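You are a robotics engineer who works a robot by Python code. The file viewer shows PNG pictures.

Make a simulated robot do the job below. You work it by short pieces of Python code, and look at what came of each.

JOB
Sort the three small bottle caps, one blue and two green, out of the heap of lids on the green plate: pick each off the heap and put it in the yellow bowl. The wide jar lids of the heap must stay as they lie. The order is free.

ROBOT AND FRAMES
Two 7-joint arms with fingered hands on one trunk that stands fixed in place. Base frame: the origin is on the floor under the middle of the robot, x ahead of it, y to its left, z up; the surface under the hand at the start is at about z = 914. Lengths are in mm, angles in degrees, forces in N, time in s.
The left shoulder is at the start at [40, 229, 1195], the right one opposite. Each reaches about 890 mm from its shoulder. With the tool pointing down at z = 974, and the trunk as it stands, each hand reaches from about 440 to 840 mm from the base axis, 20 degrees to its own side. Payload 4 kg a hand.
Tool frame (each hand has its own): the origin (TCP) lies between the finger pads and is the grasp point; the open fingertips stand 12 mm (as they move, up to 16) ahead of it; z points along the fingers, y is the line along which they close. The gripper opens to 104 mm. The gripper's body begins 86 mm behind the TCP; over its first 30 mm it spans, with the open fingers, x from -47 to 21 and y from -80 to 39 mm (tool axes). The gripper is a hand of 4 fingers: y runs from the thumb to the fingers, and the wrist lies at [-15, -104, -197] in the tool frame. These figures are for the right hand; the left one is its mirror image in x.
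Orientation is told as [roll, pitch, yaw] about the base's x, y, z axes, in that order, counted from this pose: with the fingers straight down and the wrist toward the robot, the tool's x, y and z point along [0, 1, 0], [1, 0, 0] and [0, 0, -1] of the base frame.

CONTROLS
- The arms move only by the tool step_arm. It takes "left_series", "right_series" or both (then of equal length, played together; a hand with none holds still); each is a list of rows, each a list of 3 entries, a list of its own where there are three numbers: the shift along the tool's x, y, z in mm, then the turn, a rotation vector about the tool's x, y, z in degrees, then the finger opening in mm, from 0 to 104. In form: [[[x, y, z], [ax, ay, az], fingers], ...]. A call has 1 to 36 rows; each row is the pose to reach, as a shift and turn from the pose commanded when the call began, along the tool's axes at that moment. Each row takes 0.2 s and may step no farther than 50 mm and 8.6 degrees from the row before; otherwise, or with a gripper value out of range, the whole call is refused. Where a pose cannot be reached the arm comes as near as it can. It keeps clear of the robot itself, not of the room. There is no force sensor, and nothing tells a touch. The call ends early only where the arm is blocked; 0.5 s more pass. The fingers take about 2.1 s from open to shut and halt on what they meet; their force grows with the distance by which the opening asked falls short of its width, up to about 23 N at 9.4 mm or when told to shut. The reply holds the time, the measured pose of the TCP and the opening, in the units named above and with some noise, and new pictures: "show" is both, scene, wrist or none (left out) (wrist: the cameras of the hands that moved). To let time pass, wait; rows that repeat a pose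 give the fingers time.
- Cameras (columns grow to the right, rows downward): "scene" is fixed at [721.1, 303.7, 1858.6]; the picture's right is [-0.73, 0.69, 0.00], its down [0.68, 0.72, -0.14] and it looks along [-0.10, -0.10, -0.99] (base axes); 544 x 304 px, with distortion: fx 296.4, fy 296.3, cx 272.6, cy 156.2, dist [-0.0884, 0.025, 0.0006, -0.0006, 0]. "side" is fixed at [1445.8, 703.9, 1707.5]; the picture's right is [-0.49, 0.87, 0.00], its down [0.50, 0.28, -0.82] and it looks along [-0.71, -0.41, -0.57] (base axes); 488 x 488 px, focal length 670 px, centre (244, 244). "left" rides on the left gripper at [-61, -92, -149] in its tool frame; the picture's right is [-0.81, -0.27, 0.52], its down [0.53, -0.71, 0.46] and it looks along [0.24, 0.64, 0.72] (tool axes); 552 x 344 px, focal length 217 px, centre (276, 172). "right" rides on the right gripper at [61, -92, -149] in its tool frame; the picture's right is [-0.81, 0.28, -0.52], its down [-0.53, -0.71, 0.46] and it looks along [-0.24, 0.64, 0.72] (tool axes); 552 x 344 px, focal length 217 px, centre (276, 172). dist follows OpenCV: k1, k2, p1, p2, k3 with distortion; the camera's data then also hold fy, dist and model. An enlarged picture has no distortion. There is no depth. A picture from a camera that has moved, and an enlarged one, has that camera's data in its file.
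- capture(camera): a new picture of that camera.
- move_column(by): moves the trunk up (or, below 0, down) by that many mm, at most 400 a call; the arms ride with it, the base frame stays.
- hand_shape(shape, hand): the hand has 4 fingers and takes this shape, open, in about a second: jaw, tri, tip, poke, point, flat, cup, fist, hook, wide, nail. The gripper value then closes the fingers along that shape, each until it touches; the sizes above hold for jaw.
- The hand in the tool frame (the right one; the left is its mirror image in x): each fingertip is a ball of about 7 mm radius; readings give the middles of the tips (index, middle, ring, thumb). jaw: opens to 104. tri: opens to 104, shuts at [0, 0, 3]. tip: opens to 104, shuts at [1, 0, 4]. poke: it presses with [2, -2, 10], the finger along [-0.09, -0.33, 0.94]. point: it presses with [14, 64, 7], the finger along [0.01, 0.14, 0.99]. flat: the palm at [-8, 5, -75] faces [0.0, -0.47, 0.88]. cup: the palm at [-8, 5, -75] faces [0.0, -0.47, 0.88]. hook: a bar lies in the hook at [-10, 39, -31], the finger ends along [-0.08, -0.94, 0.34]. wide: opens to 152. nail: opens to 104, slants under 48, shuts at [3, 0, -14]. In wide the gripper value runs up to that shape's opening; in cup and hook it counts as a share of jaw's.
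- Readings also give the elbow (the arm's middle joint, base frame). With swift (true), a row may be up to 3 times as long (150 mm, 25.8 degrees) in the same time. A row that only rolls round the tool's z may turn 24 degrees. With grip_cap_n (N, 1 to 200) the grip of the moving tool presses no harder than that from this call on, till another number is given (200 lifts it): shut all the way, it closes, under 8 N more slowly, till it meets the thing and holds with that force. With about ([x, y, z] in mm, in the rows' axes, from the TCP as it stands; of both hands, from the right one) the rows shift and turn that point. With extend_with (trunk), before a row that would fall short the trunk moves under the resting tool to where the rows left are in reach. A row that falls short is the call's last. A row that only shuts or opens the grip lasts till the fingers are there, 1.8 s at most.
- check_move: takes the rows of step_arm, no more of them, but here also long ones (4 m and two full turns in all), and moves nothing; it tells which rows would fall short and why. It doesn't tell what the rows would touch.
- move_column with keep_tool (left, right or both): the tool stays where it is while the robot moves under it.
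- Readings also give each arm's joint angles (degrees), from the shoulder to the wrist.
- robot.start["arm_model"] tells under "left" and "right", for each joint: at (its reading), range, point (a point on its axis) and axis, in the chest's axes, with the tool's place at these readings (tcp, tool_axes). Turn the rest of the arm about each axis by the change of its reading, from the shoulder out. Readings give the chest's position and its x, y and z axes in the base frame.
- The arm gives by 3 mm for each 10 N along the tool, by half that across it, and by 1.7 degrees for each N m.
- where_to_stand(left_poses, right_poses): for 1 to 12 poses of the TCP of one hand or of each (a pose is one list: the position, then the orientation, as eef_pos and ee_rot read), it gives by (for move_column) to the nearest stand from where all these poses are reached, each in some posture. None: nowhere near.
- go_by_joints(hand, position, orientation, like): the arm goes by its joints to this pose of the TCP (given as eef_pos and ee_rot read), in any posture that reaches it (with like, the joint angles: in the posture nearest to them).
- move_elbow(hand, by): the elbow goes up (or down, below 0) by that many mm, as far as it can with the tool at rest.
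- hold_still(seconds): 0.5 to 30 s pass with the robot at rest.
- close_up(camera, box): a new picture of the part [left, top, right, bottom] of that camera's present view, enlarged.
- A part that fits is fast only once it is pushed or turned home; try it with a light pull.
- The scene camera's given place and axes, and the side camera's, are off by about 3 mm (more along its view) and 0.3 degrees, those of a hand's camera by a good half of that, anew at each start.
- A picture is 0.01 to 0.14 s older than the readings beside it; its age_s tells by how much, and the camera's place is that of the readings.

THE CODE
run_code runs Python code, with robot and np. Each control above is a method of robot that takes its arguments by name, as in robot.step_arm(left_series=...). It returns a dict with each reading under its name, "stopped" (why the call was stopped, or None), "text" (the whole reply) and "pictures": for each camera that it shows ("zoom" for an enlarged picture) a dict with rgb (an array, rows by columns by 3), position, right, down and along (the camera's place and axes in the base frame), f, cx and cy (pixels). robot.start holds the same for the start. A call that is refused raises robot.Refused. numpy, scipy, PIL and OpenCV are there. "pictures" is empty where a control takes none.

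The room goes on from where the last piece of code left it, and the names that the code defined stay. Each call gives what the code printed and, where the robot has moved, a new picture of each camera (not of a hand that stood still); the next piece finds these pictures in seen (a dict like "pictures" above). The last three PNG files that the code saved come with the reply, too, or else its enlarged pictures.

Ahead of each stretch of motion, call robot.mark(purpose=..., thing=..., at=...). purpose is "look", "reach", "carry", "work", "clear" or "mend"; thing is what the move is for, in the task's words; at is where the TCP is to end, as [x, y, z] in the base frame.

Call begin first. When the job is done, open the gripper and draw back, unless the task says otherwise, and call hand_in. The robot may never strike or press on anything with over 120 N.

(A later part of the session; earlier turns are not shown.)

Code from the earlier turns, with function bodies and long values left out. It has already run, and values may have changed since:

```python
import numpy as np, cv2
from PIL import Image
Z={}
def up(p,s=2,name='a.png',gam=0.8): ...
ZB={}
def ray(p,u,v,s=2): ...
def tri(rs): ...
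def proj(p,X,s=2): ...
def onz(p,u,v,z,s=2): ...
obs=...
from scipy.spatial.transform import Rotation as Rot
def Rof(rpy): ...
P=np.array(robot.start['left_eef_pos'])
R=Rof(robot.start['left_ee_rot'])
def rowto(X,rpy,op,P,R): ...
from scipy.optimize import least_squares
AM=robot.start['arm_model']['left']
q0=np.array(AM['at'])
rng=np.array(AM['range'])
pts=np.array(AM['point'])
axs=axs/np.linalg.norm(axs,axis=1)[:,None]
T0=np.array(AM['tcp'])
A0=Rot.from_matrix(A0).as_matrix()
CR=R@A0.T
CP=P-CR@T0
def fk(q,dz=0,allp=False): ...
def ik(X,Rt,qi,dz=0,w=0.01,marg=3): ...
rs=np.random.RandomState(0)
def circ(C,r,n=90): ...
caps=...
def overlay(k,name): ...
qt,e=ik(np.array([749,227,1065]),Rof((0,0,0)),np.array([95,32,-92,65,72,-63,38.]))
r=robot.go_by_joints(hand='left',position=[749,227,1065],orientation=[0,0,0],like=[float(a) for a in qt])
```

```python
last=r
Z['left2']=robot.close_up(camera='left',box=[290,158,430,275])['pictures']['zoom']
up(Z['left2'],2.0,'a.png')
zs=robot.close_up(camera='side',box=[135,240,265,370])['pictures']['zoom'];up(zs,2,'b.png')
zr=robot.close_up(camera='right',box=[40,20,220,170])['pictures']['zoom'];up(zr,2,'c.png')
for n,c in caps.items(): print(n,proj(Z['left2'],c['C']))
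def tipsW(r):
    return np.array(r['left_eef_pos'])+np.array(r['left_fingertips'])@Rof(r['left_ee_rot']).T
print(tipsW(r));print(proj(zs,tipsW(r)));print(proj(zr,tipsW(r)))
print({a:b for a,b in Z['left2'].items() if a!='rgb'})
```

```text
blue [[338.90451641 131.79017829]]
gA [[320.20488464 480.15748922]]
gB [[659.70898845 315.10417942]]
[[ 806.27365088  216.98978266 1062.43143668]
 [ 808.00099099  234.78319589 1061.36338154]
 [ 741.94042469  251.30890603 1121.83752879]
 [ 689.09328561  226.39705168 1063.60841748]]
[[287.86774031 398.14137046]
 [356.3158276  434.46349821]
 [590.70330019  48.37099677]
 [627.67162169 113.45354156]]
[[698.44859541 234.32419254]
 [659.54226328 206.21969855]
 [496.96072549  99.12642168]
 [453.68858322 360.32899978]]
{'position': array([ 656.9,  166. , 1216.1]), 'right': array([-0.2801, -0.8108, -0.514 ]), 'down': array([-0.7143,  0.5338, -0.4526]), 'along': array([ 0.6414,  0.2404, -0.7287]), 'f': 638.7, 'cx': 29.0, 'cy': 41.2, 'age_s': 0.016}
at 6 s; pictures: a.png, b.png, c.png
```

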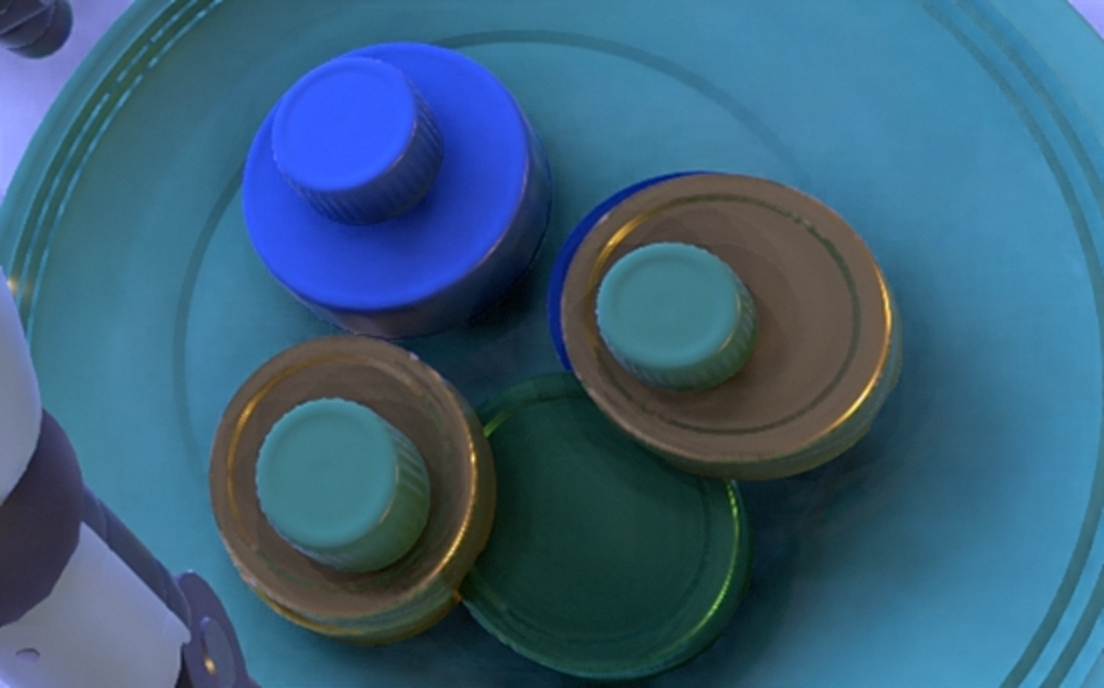

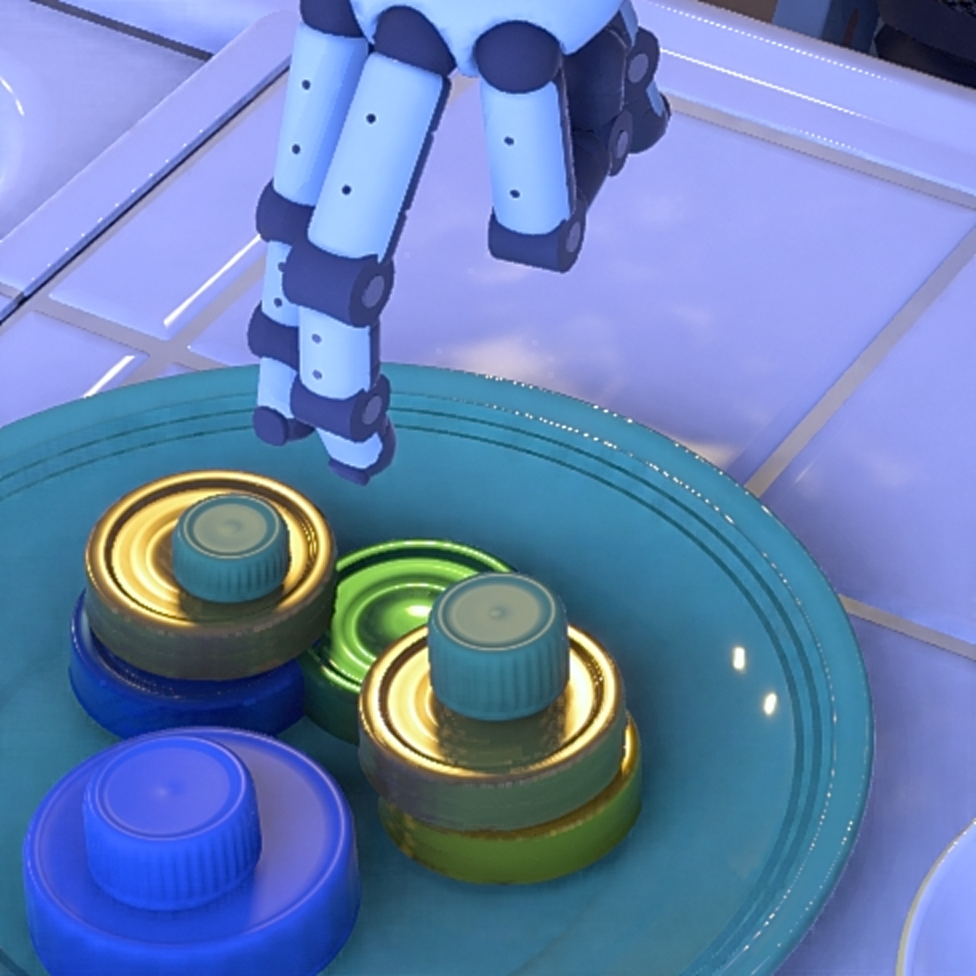

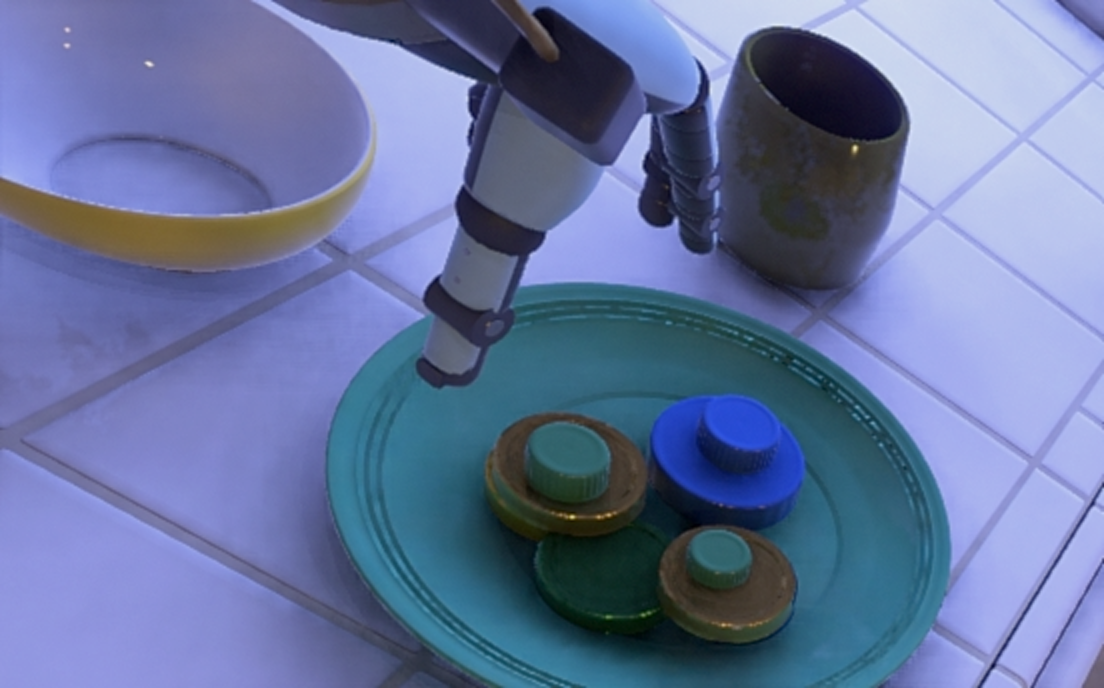

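```python
obs['blue']['left2']=(345,124);obs['gA']['left2']=(326,472);obs['gB']['left2']=(665,303)
def camadj(p,e):
    B=np.array([p['right'],p['down'],p['along']]).T
    B2=B@Rot.from_rotvec(np.radians(e[3:6])).as_matrix()
    q=dict(p);q['position']=np.array(p['position'])+B@e[:3];q['right'],q['down'],q['along']=B2.T
    return q
names=['blue','gA','gB']
mount={'scene':0,'side':1,'right':2,'left':3,'left2':3}
sig=np.array([[2,2,4,.2,.2,.2],[2,2,4,.2,.2,.2],[1.2,1.2,2,.15,.15,.15],[1.2,1.2,2,.15,.15,.15]])
def cams(x):
    E=x[9:33].reshape(4,6);N=x[33:45].reshape(2,6)
    return {k:camadj(Z[k],E[mount[k]]+(N[0] if k=='left' else N[1] if k=='left2' else 0)) for k in mount}
def f(x):
    C=cams(x);out=[]
    for i,n in enumerate(names):
        for k in mount: out+=list((proj(C[k],x[3*i:3*i+3])[0]-obs[n][k])/2.0)
    return np.r_[out,(x[9:33].reshape(4,6)/sig).ravel(),(x[33:45].reshape(2,6)/[.4,.4,.4,.1,.1,.1]).ravel()]
x0=np.r_[np.concatenate([caps[n]['C'] for n in names]),np.zeros(36)]
s=least_squares(f,x0);print(s.x[:9].reshape(3,3).round(1),s.cost);print(s.x[9:33].reshape(4,6).round(2))
print(np.sqrt(np.diag(np.linalg.inv(s.jac.T@s.jac)))[:9].round(1))
CA=cams(s.x);EM=s.x[9:33].reshape(4,6)
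for i,n in enumerate(names): caps[n]['C']=s.x[3*i:3*i+3]
# lid top rims
rim={'gB':{'scene':[(401,95),(430,165),(515,213),(590,180),(626,95),(600,25),(430,22)],
 'side':[(100,215),(180,113),(305,89),(420,118),(483,205)],
 'right':[(597,490),(640,410),(740,378),(870,416),(933,510),(880,602),(780,628),(660,590)],
 'left2':[(561,305),(600,222),(720,174),(830,210),(893,315),(850,415),(740,461),(620,420)]},
'gA':{'scene':[(587,350),(620,272),(700,236),(790,272),(822,355),(790,433),(705,470),(620,433)],
 'side':[(522,455),(570,360),(890,362),(930,440)],
 'right':[(180,215),(225,125),(335,95),(480,140),(560,250),(510,330),(400,357),(260,320)],
 'left2':[(209,475),(250,375),(345,336),(440,375),(480,470),(445,570),(345,615),(250,575)]},
'blue':{'scene':[(289,410),(330,315),(425,272),(520,315),(563,410),(520,510),(425,551),(330,510)],
 'side':[(2,680),(90,535),(280,486),(440,535),(512,640)],
 'right':[(570,165),(620,80),(700,56),(955,235),(900,308),(800,330),(650,285)],
 'left2':[(243,190),(265,120),(405,42),(490,75),(533,160),(480,265),(380,308),(290,280)]}}
lids={}
for n in rim:
    def g(y):
        nn=np.array([y[3],y[4],1]);nn/=np.linalg.norm(nn);out=[]
        for k,pp in rim[n].items():
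            for u,v in pp:
                o,d=ray(CA[k],u,v);X=o+d*((y[:3]-o)@nn)/(d@nn);out.append(np.linalg.norm(X-y[:3])-y[5])
        return out
    t=least_squares(g,np.r_[caps[n]['C']-[0,0,15],0,0,29],loss='soft_l1',f_scale=.5);lids[n]=t.x
    c=caps[n]['C'];zl=t.x[2]-t.x[3]*(c[0]-t.x[0])-t.x[4]*(c[1]-t.x[1])
    print(n,t.x.round(2),'rms',np.std(t.fun).round(2),'cap top over rim plane',(c[2]-zl).round(1))
```

```text
[[823.6 190.1 957.5]
 [749.6 226.6 967.1]
 [749.4 154.5 961. ]] 3.3102023885583614
[[-0.31 -0.1  -2.24  0.   -0.08  0.  ]
 [-0.12 -0.15  0.8   0.03 -0.02 -0.01]
 [ 0.61  0.04  1.32 -0.01  0.07 -0.02]
 [-0.43  0.83  0.03 -0.02 -0.02  0.05]]
[1.5 1.2 1.9 1.4 1.2 1.9 1.4 1.1 2. ]
gB [ 7.4807e+02  1.4718e+02  9.4984e+02 -3.0000e-02  7.0000e-02  2.8350e+01] rms 0.64 cap top over rim plane 11.6
gA [ 7.5605e+02  2.2863e+02  9.4847e+02  0.0000e+00 -2.0000e-02  2.9440e+01] rms 0.64 cap top over rim plane 18.6
blue [ 8.1881e+02  1.9004e+02  9.3977e+02 -3.0000e-02  2.0000e-02  3.4990e+01] rms 0.55 cap top over rim plane 17.6
at 6 s; pictures: none, as the robot has not moved
```

```python
from scipy.spatial.transform import Slerp
from scipy.interpolate import PchipInterpolator
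cmd={'P':np.array([749,227,1065.]),'rpy':np.zeros(3),'op':102.}
def path(way,n,ease=True):
    # way: list of (X,rpy,op); smooth curve through them, n rows
    W=[np.r_[cmd['P'],cmd['rpy'],cmd['op']]]+[np.r_[X,rpy,op] for X,rpy,op in way]
    W=np.array(W,float)
    d=np.r_[0,np.cumsum(np.maximum(np.linalg.norm(np.diff(W[:,:3],axis=0),axis=1),1e-3)**0.7)];d/=d[-1]
    t=np.arange(1,n+1)/n
    if ease: t=0.35*t+0.65*(3*t**2-2*t**3)
    return PchipInterpolator(d,W)(t)
def rows(W):
    Rc=Rof(cmd['rpy']);return [rowto(w[:3],w[3:6],np.clip(w[6],0,104),cmd['P'],Rc) for w in W]
def brief(r):
    print('stopped',r['stopped'],'t',r['clock'],r['left_eef_pos'],r['left_ee_rot'],'open',r['left_opening'],'q',r['left_joint angles'],'chest',r['chest position'])
    print(' tips tool',r['left_fingertips']);print(' tips base',tipsW(r).round(1).tolist())
def go(W,**kw):
    global last
    W=np.array(W,float)
    r=robot.step_arm(left_series=rows(W),**kw)
    cmd['P']=W[-1,:3].copy();cmd['rpy']=W[-1,3:6].copy();cmd['op']=W[-1,6]
    last=r;brief(r)
    if r['stopped'] or 'short' in r['text']: print(r['text'])
    return r
def look(X,w=45,cams_=('left','side','right')):
    out={}
    for k,nm in zip(cams_,'abc'):
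        p=robot.capture(camera=k)['pictures'][k]
        u,v=proj(p,np.array(X,float),1)[0];d=(np.array(X)-p['position'])@p['along'];h=max(w*p['f']/d,p['rgb'].shape[0]/12)
        z=robot.close_up(camera=k,box=[int(u-h),int(v-h),int(u+h),int(v+h)])['pictures']['zoom']
        out[k]=z;up(z,2,nm+'.png')
    return out
W=path([((749.6,226.8,988),(0,0,0),46)],6)
W[:,6]=np.linspace(102,46,7)[1:]
print(robot.check_move(left_series=rows(np.r_[W,[[749.6,226.8,962,0,0,0,46]]]))['text'])
robot.mark(purpose='reach',thing='green bottle cap',at=[749.6,226.8,964])
r=go(W)
L=look((749.6,226.6,968))
```

```text
every row is in reach
left fingertips at the last pose, as now bent (base frame): [[808.0, 218.0, 959.0], [809.0, 236.0, 958.0], [743.0, 252.0, 1018.0], [690.0, 227.0, 960.0]]
stopped None t 7.7 [749.8, 227.5, 987.5] [-0.2, 0.2, -0.1] open 50.7 q [89.0, 32.4, -87.8, 65.0, 66.6, -60.1, 38.2] chest [16.5, 0.3, 1193.2]
 tips tool [[-8.8, 32.1, 3.9], [8.2, 30.8, 4.2], [24.9, -7.2, -56.4], [0.1, -33.3, 2.8]]
 tips base [[781.9, 218.6, 983.5], [780.6, 235.6, 983.2], [742.8, 252.6, 1043.8], [716.5, 227.6, 984.8]]
at 8 s; pictures: scene, left, side, a.png, b.png, c.png
```

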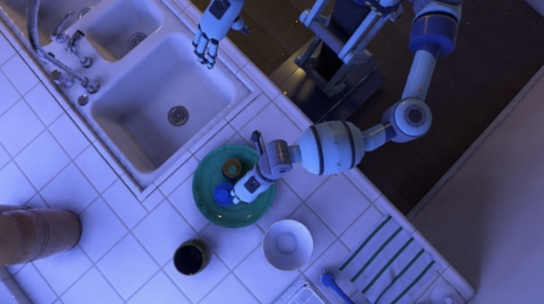

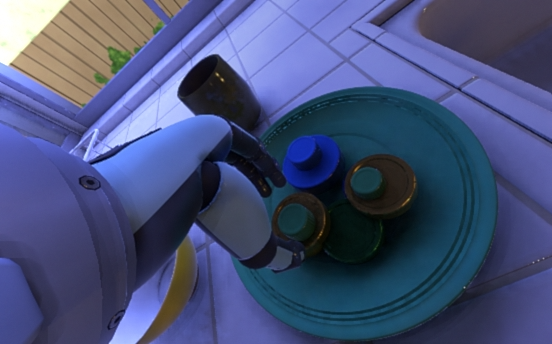

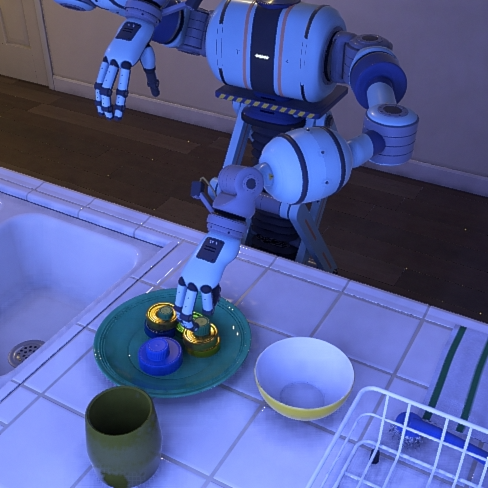

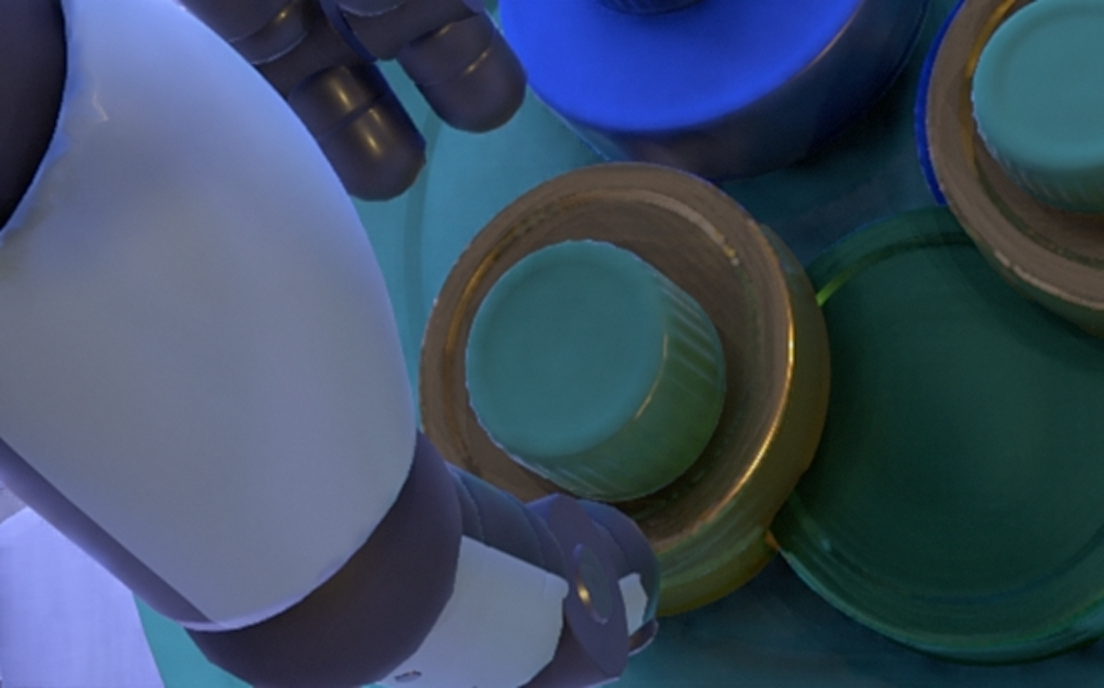

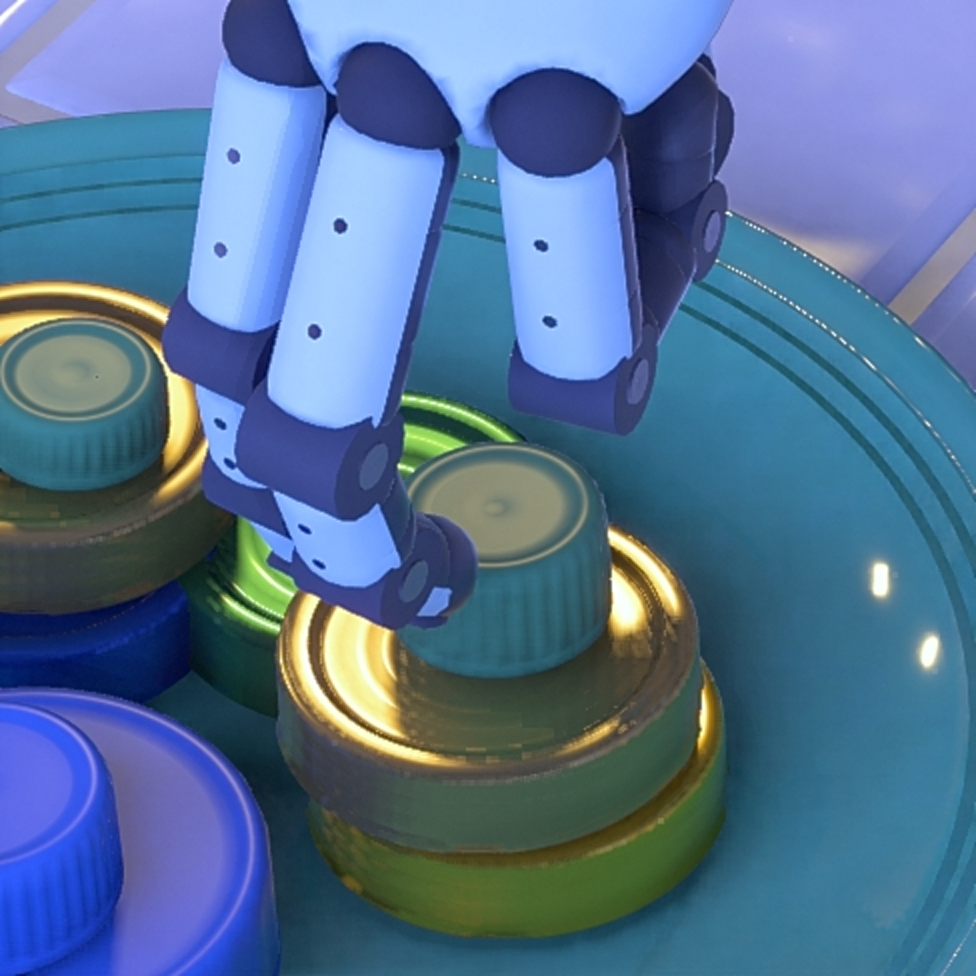

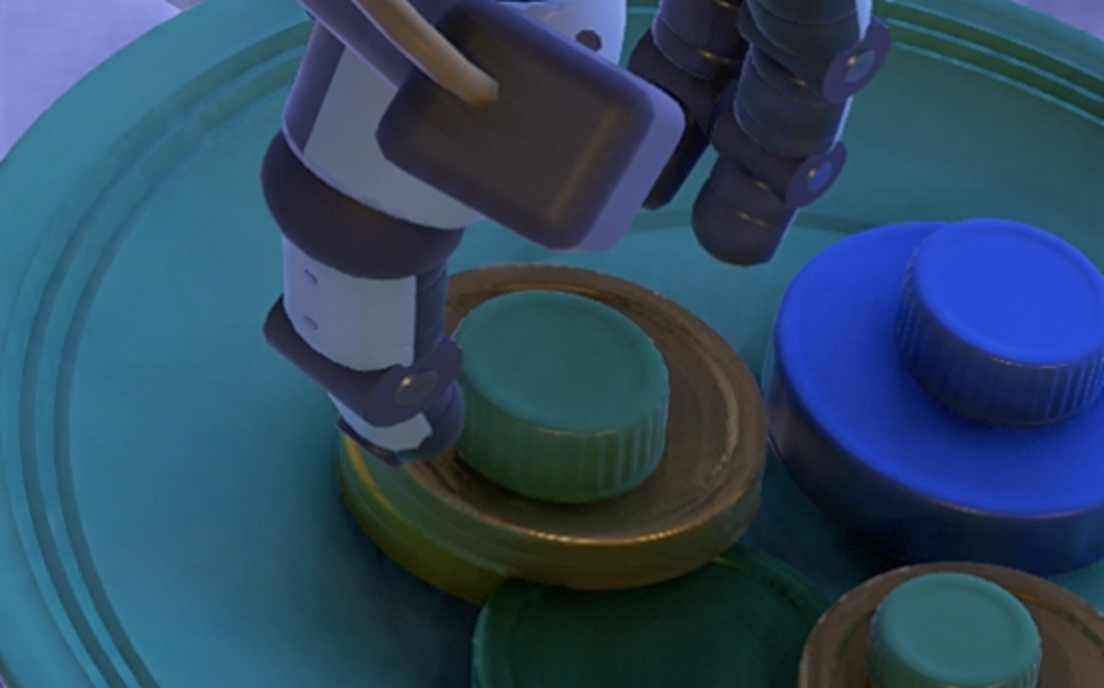

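```python
rr=robot.capture(camera='left');print(rr.keys());print(rr['text'])
def ov(L,n,tips):
    for k,nm in zip(L,'abc'):
        p=camadj(L[k],EM[mount[k]]);im=up(L[k],2,None).copy();c=caps[n]
        for dz in (0,-c['h']):
            for u,v in proj(p,circ(c['C']+[0,0,dz],c['r'])): cv2.circle(im,(int(round(u)),int(round(v))),1,(255,0,0),-1)
        for t in tips:
            u,v=proj(p,t)[0];d=(t-p['position'])@p['along']
            cv2.circle(im,(int(round(u)),int(round(v))),int(7*2*p['f']/d),(255,255,0),1)
        Image.fromarray(im).save(nm+'.png')
caps['gA']['h']=18.3;caps['gB']['h']=11.6;caps['blue']['h']=17.6
t=tipsW(last)[[0,1,3]];t[:2,0]-=2.3;t[2,0]+=2.3
ov(L,'gA',t)
```

```text
dict_keys(['stopped', 'text', 'taken', 'pictures'])
taken
at 8 s; pictures: a.png, b.png, c.png
```

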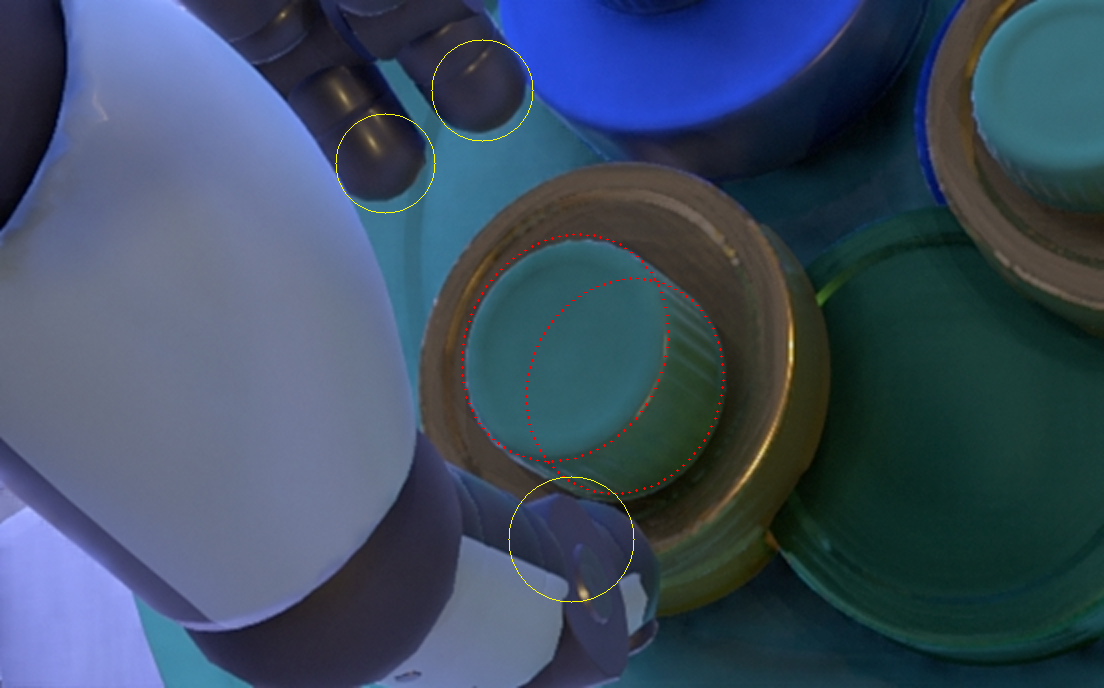

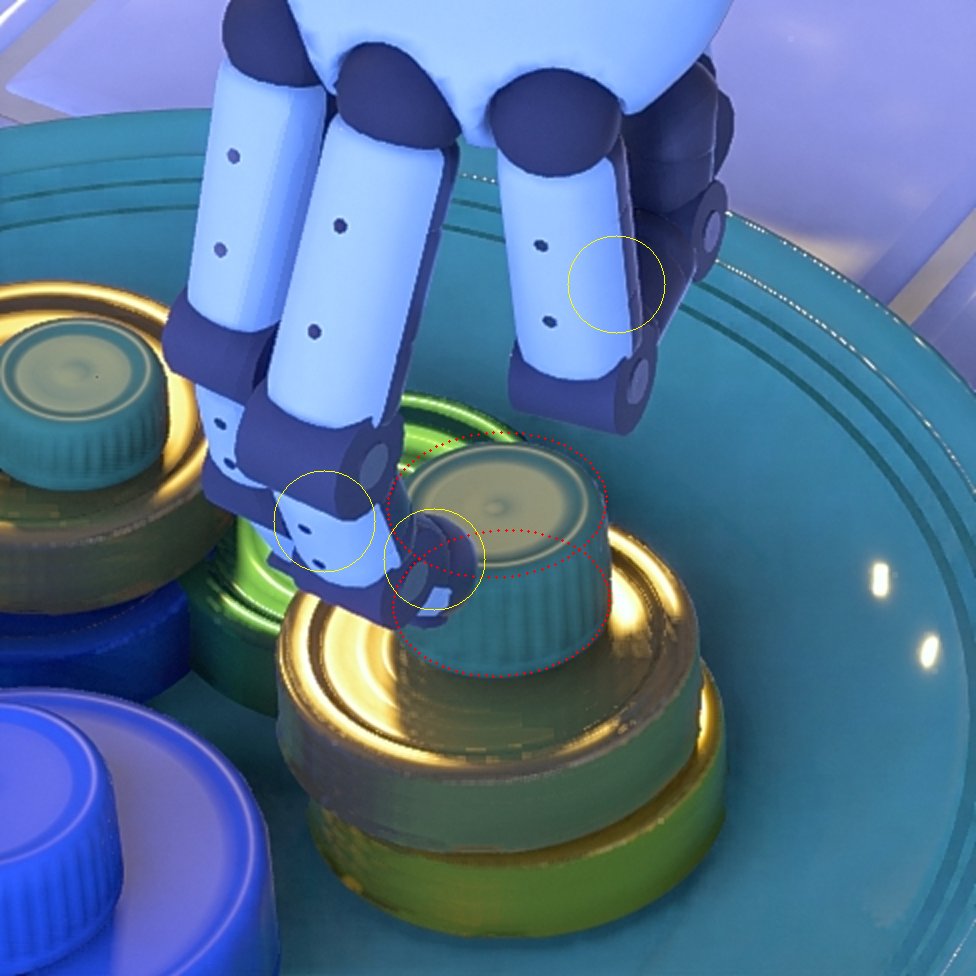

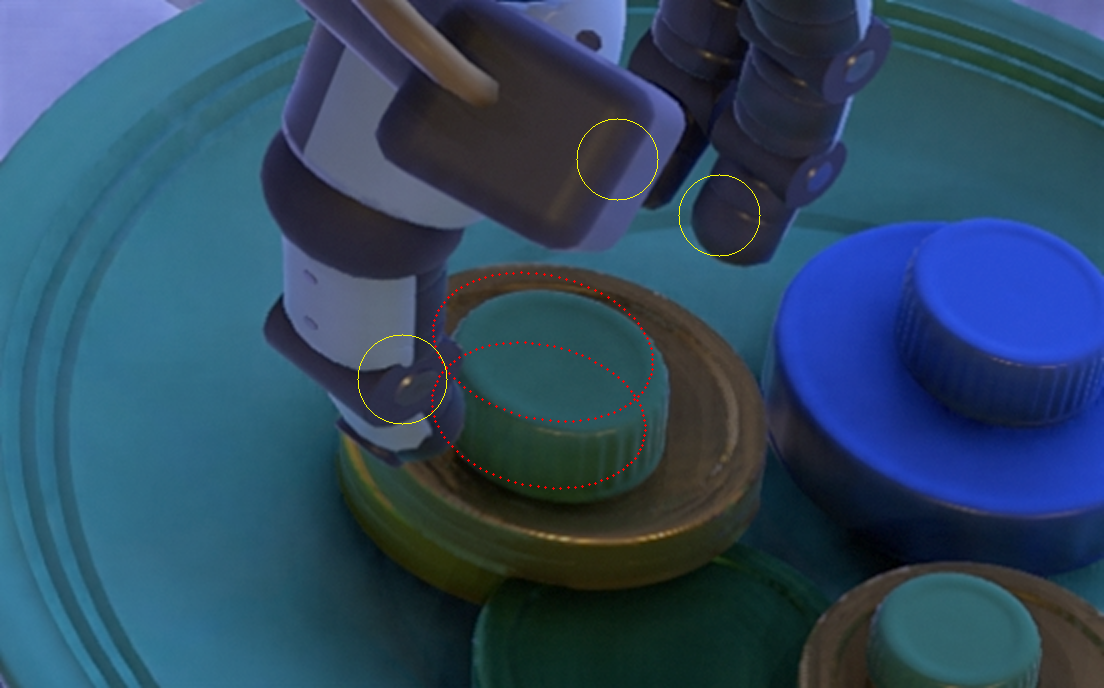

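```python
W=list(path([((749.5,226.5,964),(0,0,0),46)],4))
W.append(np.r_[W[-1][:6],0])
r=go(W,grip_cap_n=6)
L=look((749.6,226.6,960),40)
```

```text
stopped None t 10.6 [749.8, 227.2, 963.8] [-0.2, 0.2, -0.1] open 23.7 q [86.8, 32.2, -87.9, 64.7, 65.0, -58.2, 39.0] chest [16.4, 0.3, 1193.2]
 tips tool [[-9.9, 16.0, 4.4], [8.5, 18.5, 3.6], [24.8, -7.2, -58.7], [0.1, -21.9, 3.4]]
 tips base [[765.8, 217.3, 959.4], [768.3, 235.7, 960.1], [742.8, 252.2, 1022.4], [727.9, 227.3, 960.5]]
at 11 s; pictures: scene, left, side, a.png, b.png, c.png
```

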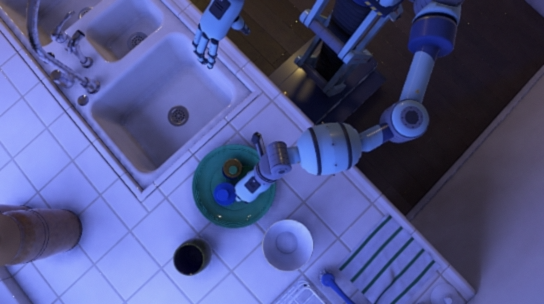

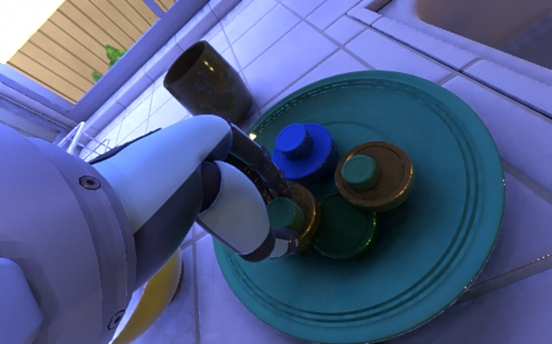

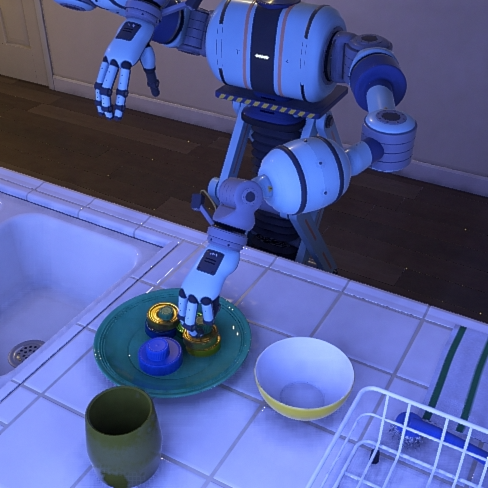

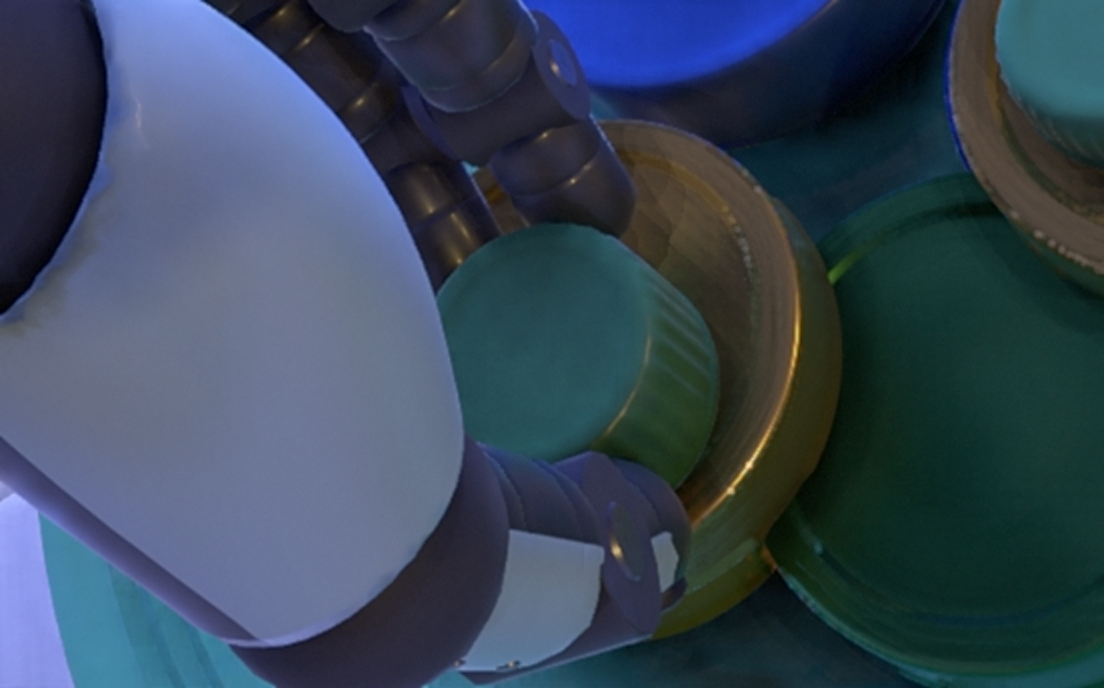

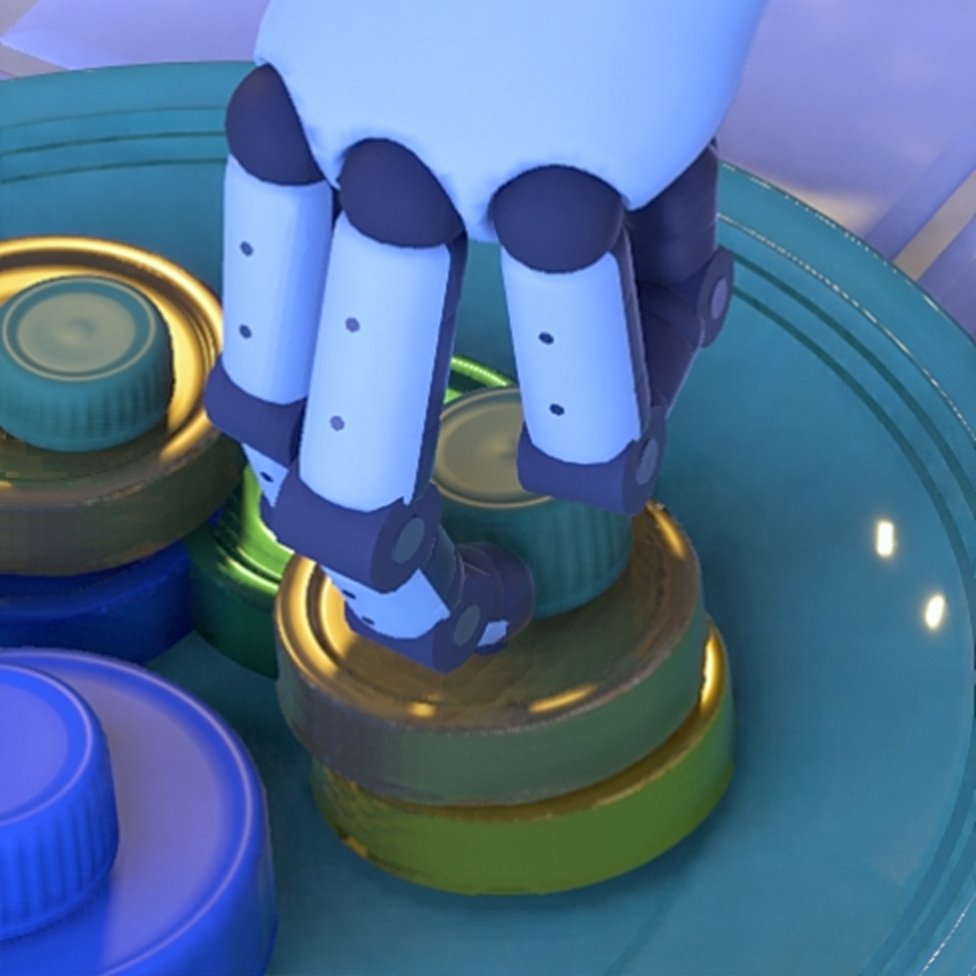

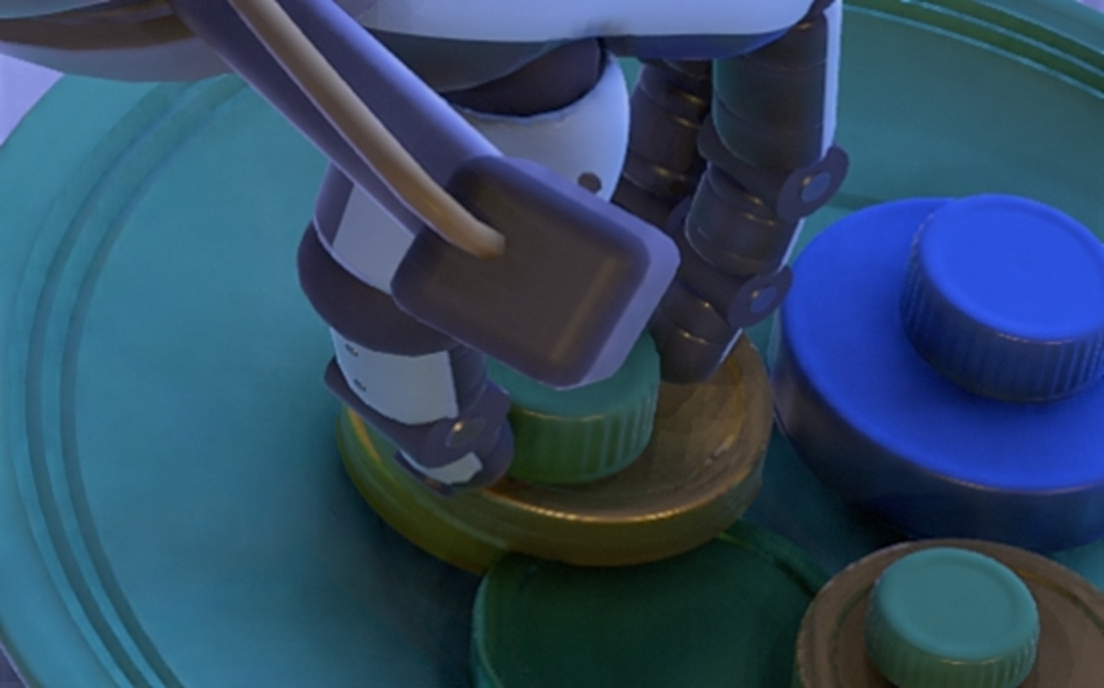

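```python
def fitcirc(pp,y0):
    def g(y):
        out=[]
        for p,uv in pp:
            for u,v in uv: out.append(np.linalg.norm(onz(p,u,v,y[2])[:2]-y[:2])-y[3])
        return out
    t=least_squares(g,y0);return t.x.round(1),np.std(t.fun).round(2)
sc=camadj(ZB['scene'],EM[0]);sd=camadj(ZB['side'],EM[1]);rg=camadj(zr,EM[2])
print('floor',fitcirc([(sc,[(510,321),(593,234),(677,321),(596,407),(535,260),(655,380)]),(sd,[(302,615),(340,540),(460,501),(580,540),(637,630),(308,655)])],[781,431,922,34]))
print('floor+right',fitcirc([(sc,[(510,321),(593,234),(677,321),(596,407),(535,260),(655,380)]),(sd,[(302,615),(340,540),(460,501),(580,540),(637,630),(308,655)]),(rg,[(52,175),(70,148),(130,136),(210,152),(268,195)])],[781,431,922,34]))
print('rim',fitcirc([(sc,[(409,344),(600,144),(795,344),(600,545)]),(sd,[(109,420),(470,162),(862,460),(250,212),(740,248)])],[781,431,978,74]))
for yaw,pit in [(20,-5),(20,-8),(30,-5),(10,-8),(0,-10),(40,-5)]:
    for X in [(795,418,940),(765,420,940),(770,450,940)]:
        q,e=ik(np.array(X),Rof((0,pit,yaw)),np.array(last['left_joint angles']));print(yaw,pit,X,q.round(0),round(e,1))
```

```text
floor (array([781.5, 429.7, 923.1,  34.3]), np.float64(0.19))
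floor+right (array([781.6, 429.2, 922.5,  34.2]), np.float64(0.85))
rim (array([781.1, 429.8, 981.9,  74.5]), np.float64(0.21))
20 -5 (795, 418, 940) [ 84.  32. -87.  37.  65. -48.  35.] 0.0
20 -5 (765, 420, 940) [ 84.  41. -88.  54.  60. -51.  44.] 0.0
20 -5 (770, 450, 940) [ 83.  40. -87.  47.  64. -48.  37.] 0.0
20 -8 (795, 418, 940) [ 83.  35. -88.  43.  60. -46.  41.] 0.0
20 -8 (765, 420, 940) [ 83.  43. -89.  58.  55. -49.  49.] 0.0
20 -8 (770, 450, 940) [ 83.  42. -88.  52.  59. -46.  42.] 0.0
30 -5 (795, 418, 940) [ 85.  30. -90.  36.  59. -52.  48.] 0.0
30 -5 (765, 420, 940) [ 84.  39. -90.  53.  54. -56.  57.] 0.0
30 -5 (770, 450, 940) [ 84.  38. -89.  47.  57. -53.  51.] 0.0
10 -8 (795, 418, 940) [ 82.  36. -85.  42.  69. -42.  23.] 0.0
10 -8 (765, 420, 940) [ 82.  44. -87.  56.  64. -43.  33.] 0.0
10 -8 (770, 450, 940) [ 82.  43. -85.  49.  69. -42.  24.] 0.0
0 -10 (795, 418, 940) [ 79.  37. -78.  40.  78. -39.   3.] 0.0
0 -10 (765, 420, 940) [ 80.  46. -83.  55.  74. -39.  15.] 0.0
0 -10 (770, 450, 940) [ 79.  44. -79.  47.  79. -39.   4.] 0.0
40 -5 (795, 418, 940) [ 85.  26. -92.  31.  56. -57.  58.] 0.0
40 -5 (765, 420, 940) [ 85.  36. -91.  50.  51. -62.  67.] 0.0
40 -5 (770, 450, 940) [ 85.  35. -91.  44.  54. -59.  61.] 0.0
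at 11 s; pictures: none, as the robot has not moved
```

```python
from scipy.optimize import minimize
BC=np.array([781.4,429.7]);BZ=923.
def hand_balls(rc,zt_th,zt_f,g=4):
    B=[]
    for gg in (0,g):
        ut=-(rc+6+gg);uf=np.sqrt((rc+6)**2-9**2)+gg
        B+=[(ut,0,zt_th,7.5),(ut-13,0,zt_th+11,9),(ut-24,0,zt_th+34,11)]
        for v in(-9,9): B+=[(uf,v,zt_f,7),(uf+15,v,zt_f+9,7.5),(uf+30,v,zt_f+35,9)]
    return np.array(B)
spec={'gA':(15.4,18.3,11.5,11),'blue':(18.5,17.6,9.5,13.5),'gB':(13,11.6,8.5,8.5)}
def cons(x,order):
    out=[];placed=[]
    for i,n in enumerate(order):
        rc,h,a,b=spec[n];cx,cy,dz,ps=x[4*i:4*i+4];c,s_=np.cos(ps),np.sin(ps)
        B=hand_balls(rc,a,b);Pp=np.c_[cx+c*B[:,0]-s_*B[:,1],cy+s_*B[:,0]+c*B[:,1],B[:,2]+dz]
        out+=list(72.2-B[:,3]-np.linalg.norm(Pp-[0,0,63.7],axis=1)-2)
        out.append(72.2-np.hypot(np.hypot(cx,cy)+rc,63.7-dz)-0.5)
        out.append(38-np.hypot(cx,cy)-rc)
        for (px,py,pr,ph) in placed:
            out.append(np.hypot(cx-px,cy-py)-rc-pr-1.5)
            dr=np.hypot(Pp[:,0]-px,Pp[:,1]-py)-pr;dh=Pp[:,2]-ph
            out+=list(np.where((dr>0)&(dh>0),np.hypot(dr,dh),np.maximum(dr,dh))-B[:,3]-1.5)
        placed.append((cx,cy,rc,h))
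    return np.array(out)
for order in (['gA','blue','gB'],['gA','gB','blue']):
    res=[]
    for k in range(60):
        x0=np.concatenate([np.r_[rs.uniform(-20,20,2),15,rs.uniform(.1,.7)] for _ in range(3)])
        t=minimize(lambda x:(x[2::4]**2).sum()/20,x0,constraints={'type':'ineq','fun':cons,'args':(order,)},bounds=[(-30,30),(-30,30),(1,30),(np.radians(0),np.radians(45))]*3,method='SLSQP')
        if cons(t.x,order).min()>-0.1: res.append((t.fun,t.x))
    res.sort(key=lambda a:a[0]);print(order)
    prev=-1
    for fv,x in res[:25]:
        if fv-prev<0.05: continue
        prev=fv
        y=x.reshape(3,4).copy();y[:,3]=np.degrees(y[:,3]);print(round(fv,1),y.round(1).tolist())
```

```text
['gA', 'blue', 'gB']
['gA', 'gB', 'blue']
at 11 s; pictures: none, as the robot has not moved
```

```python
lo=np.array([-30,-30,1,0]*3,float);hi=np.array([30,30,30,np.radians(45)]*3)
for order in (['gA','blue','gB'],['gA','gB','blue']):
    res=[]
    for k in range(25):
        x0=np.concatenate([np.r_[rs.uniform(-20,20,2),15,rs.uniform(.1,.7)] for _ in range(3)])
        t=least_squares(lambda x:np.r_[x[2::4]*.1,np.minimum(cons(x,order),0)],x0,bounds=(lo,hi),max_nfev=60,x_scale=[1,1,1,.03]*3)
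        res.append((t.cost,t.x))
    res.sort(key=lambda a:a[0]);print(order)
    prev=-1
    for fv,x in res[:14]:
        if fv-prev<0.01: continue
        prev=fv
        y=x.reshape(3,4).copy();y[:,3]=np.degrees(y[:,3]);print(round(fv,2),cons(x,order).min().round(1),y.round(1).tolist())
```

```text
['gA', 'blue', 'gB']
5.03 -1.4 [[15.7, -17.0, 10.1, 45.0], [-2.5, 19.6, 9.0, 0.0], [-12.4, -11.4, 18.2, 0.0]]
5.38 -1.5 [[-5.5, -22.6, 10.0, 0.0], [-15.8, 11.9, 9.4, 45.0], [13.8, -1.4, 18.7, 45.0]]
6.19 -1.7 [[-9.6, -14.4, 13.4, 0.0], [-2.5, 19.7, 9.2, 0.0], [18.7, -17.6, 15.4, 45.0]]
7.5 -1.9 [[13.8, -6.6, 13.3, 45.0], [-15.8, 12.0, 9.3, 45.0], [-8.3, -24.2, 18.2, 0.0]]
['gA', 'gB', 'blue']
5.03 -1.4 [[-0.9, 23.2, 10.1, 0.0], [-16.8, -0.7, 18.2, 45.0], [12.1, -15.6, 9.0, 45.0]]
5.38 -1.5 [[-19.9, 12.1, 10.0, 45.0], [8.8, 10.7, 18.7, 0.0], [-2.7, -19.6, 9.4, 0.0]]
6.19 -1.7 [[-16.9, 3.4, 13.4, 45.0], [0.8, 25.6, 15.4, 0.0], [12.1, -15.7, 9.2, 45.0]]
7.5 -1.9 [[13.8, -6.6, 13.3, 45.0], [-8.3, -24.2, 18.2, 0.0], [-15.8, 12.0, 9.3, 45.0]]
10.39 -2.4 [[15.5, -17.4, 9.2, 45.0], [-11.9, -8.6, 18.1, 45.0], [-2.3, 20.8, 10.6, 0.0]]
at 11 s; pictures: none, as the robot has not moved
```

```python
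def seg(way,ns):
    # smooth curve through waypoints, ns rows per leg
    W=np.array([np.r_[cmd['P'],cmd['rpy'],cmd['op']]]+[np.r_[X,rpy,op] for X,rpy,op in way],float)
    t=np.r_[0,np.cumsum(ns)]
    # pad the ends so that the curve starts and ends at rest
    I=PchipInterpolator(np.r_[-1,t,t[-1]+1],np.r_[W[:1],W,W[-1:]])
    return I(np.arange(1,t[-1]+1))
def steps(W):
    A=np.r_[[np.r_[cmd['P'],cmd['rpy'],cmd['op']]],W]
    print('mm',np.linalg.norm(np.diff(A[:,:3],axis=0),axis=1).round(0),'deg',np.linalg.norm(np.diff(A[:,3:6],axis=0),axis=1).round(1))
tg=(795,416,945)
W=seg([((749.5,226.5,986),(0,0,0),0),((756,268,1025),(0,-1,8),0),((786,382,1025),(0,-5,30),0),((795,416,990),(0,-6,36),0),(tg,(0,-6,36),0)],[3,3,4,3,4])
steps(W);c=robot.check_move(left_series=rows(W));print(c['text'])
if 'every row' in c['text']:
    robot.mark(purpose='carry',thing='green bottle cap',at=list(tg))
    r=go(W)
    L=look((785,425,945),75,('left','side','scene'))
```

```text
mm [ 4.  9. 10. 16. 23. 21. 26. 34. 34. 24. 18. 20. 15. 13. 15. 12.  5.] deg [0.  0.  0.  1.3 3.1 3.7 5.  6.6 6.4 4.5 2.9 2.3 0.9 0.  0.  0.  0. ]
every row is in reach
left fingertips at the last pose, as now bent (base frame): [[813.0, 418.0, 943.0], [805.0, 433.0, 943.0], [770.0, 429.0, 1003.0], [777.0, 403.0, 940.0]]
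stopped None t 14.5 [795.1, 418.2, 944.9] [0.2, -5.7, 36.0] open 23.7 q [84.8, 28.9, -88.6, 36.6, 53.8, -56.4, 55.7] chest [16.6, -0.3, 1192.4]
 tips tool [[-9.9, 16.0, 4.4], [8.5, 18.5, 3.6], [24.7, -3.2, -64.9], [0.1, -21.9, 3.4]]
 tips base [[814.1, 419.8, 942.1], [805.3, 436.1, 943.2], [772.9, 432.3, 1009.2], [777.7, 405.7, 939.3]]
at 14 s; pictures: scene, left, side, a.png, b.png, c.png
```

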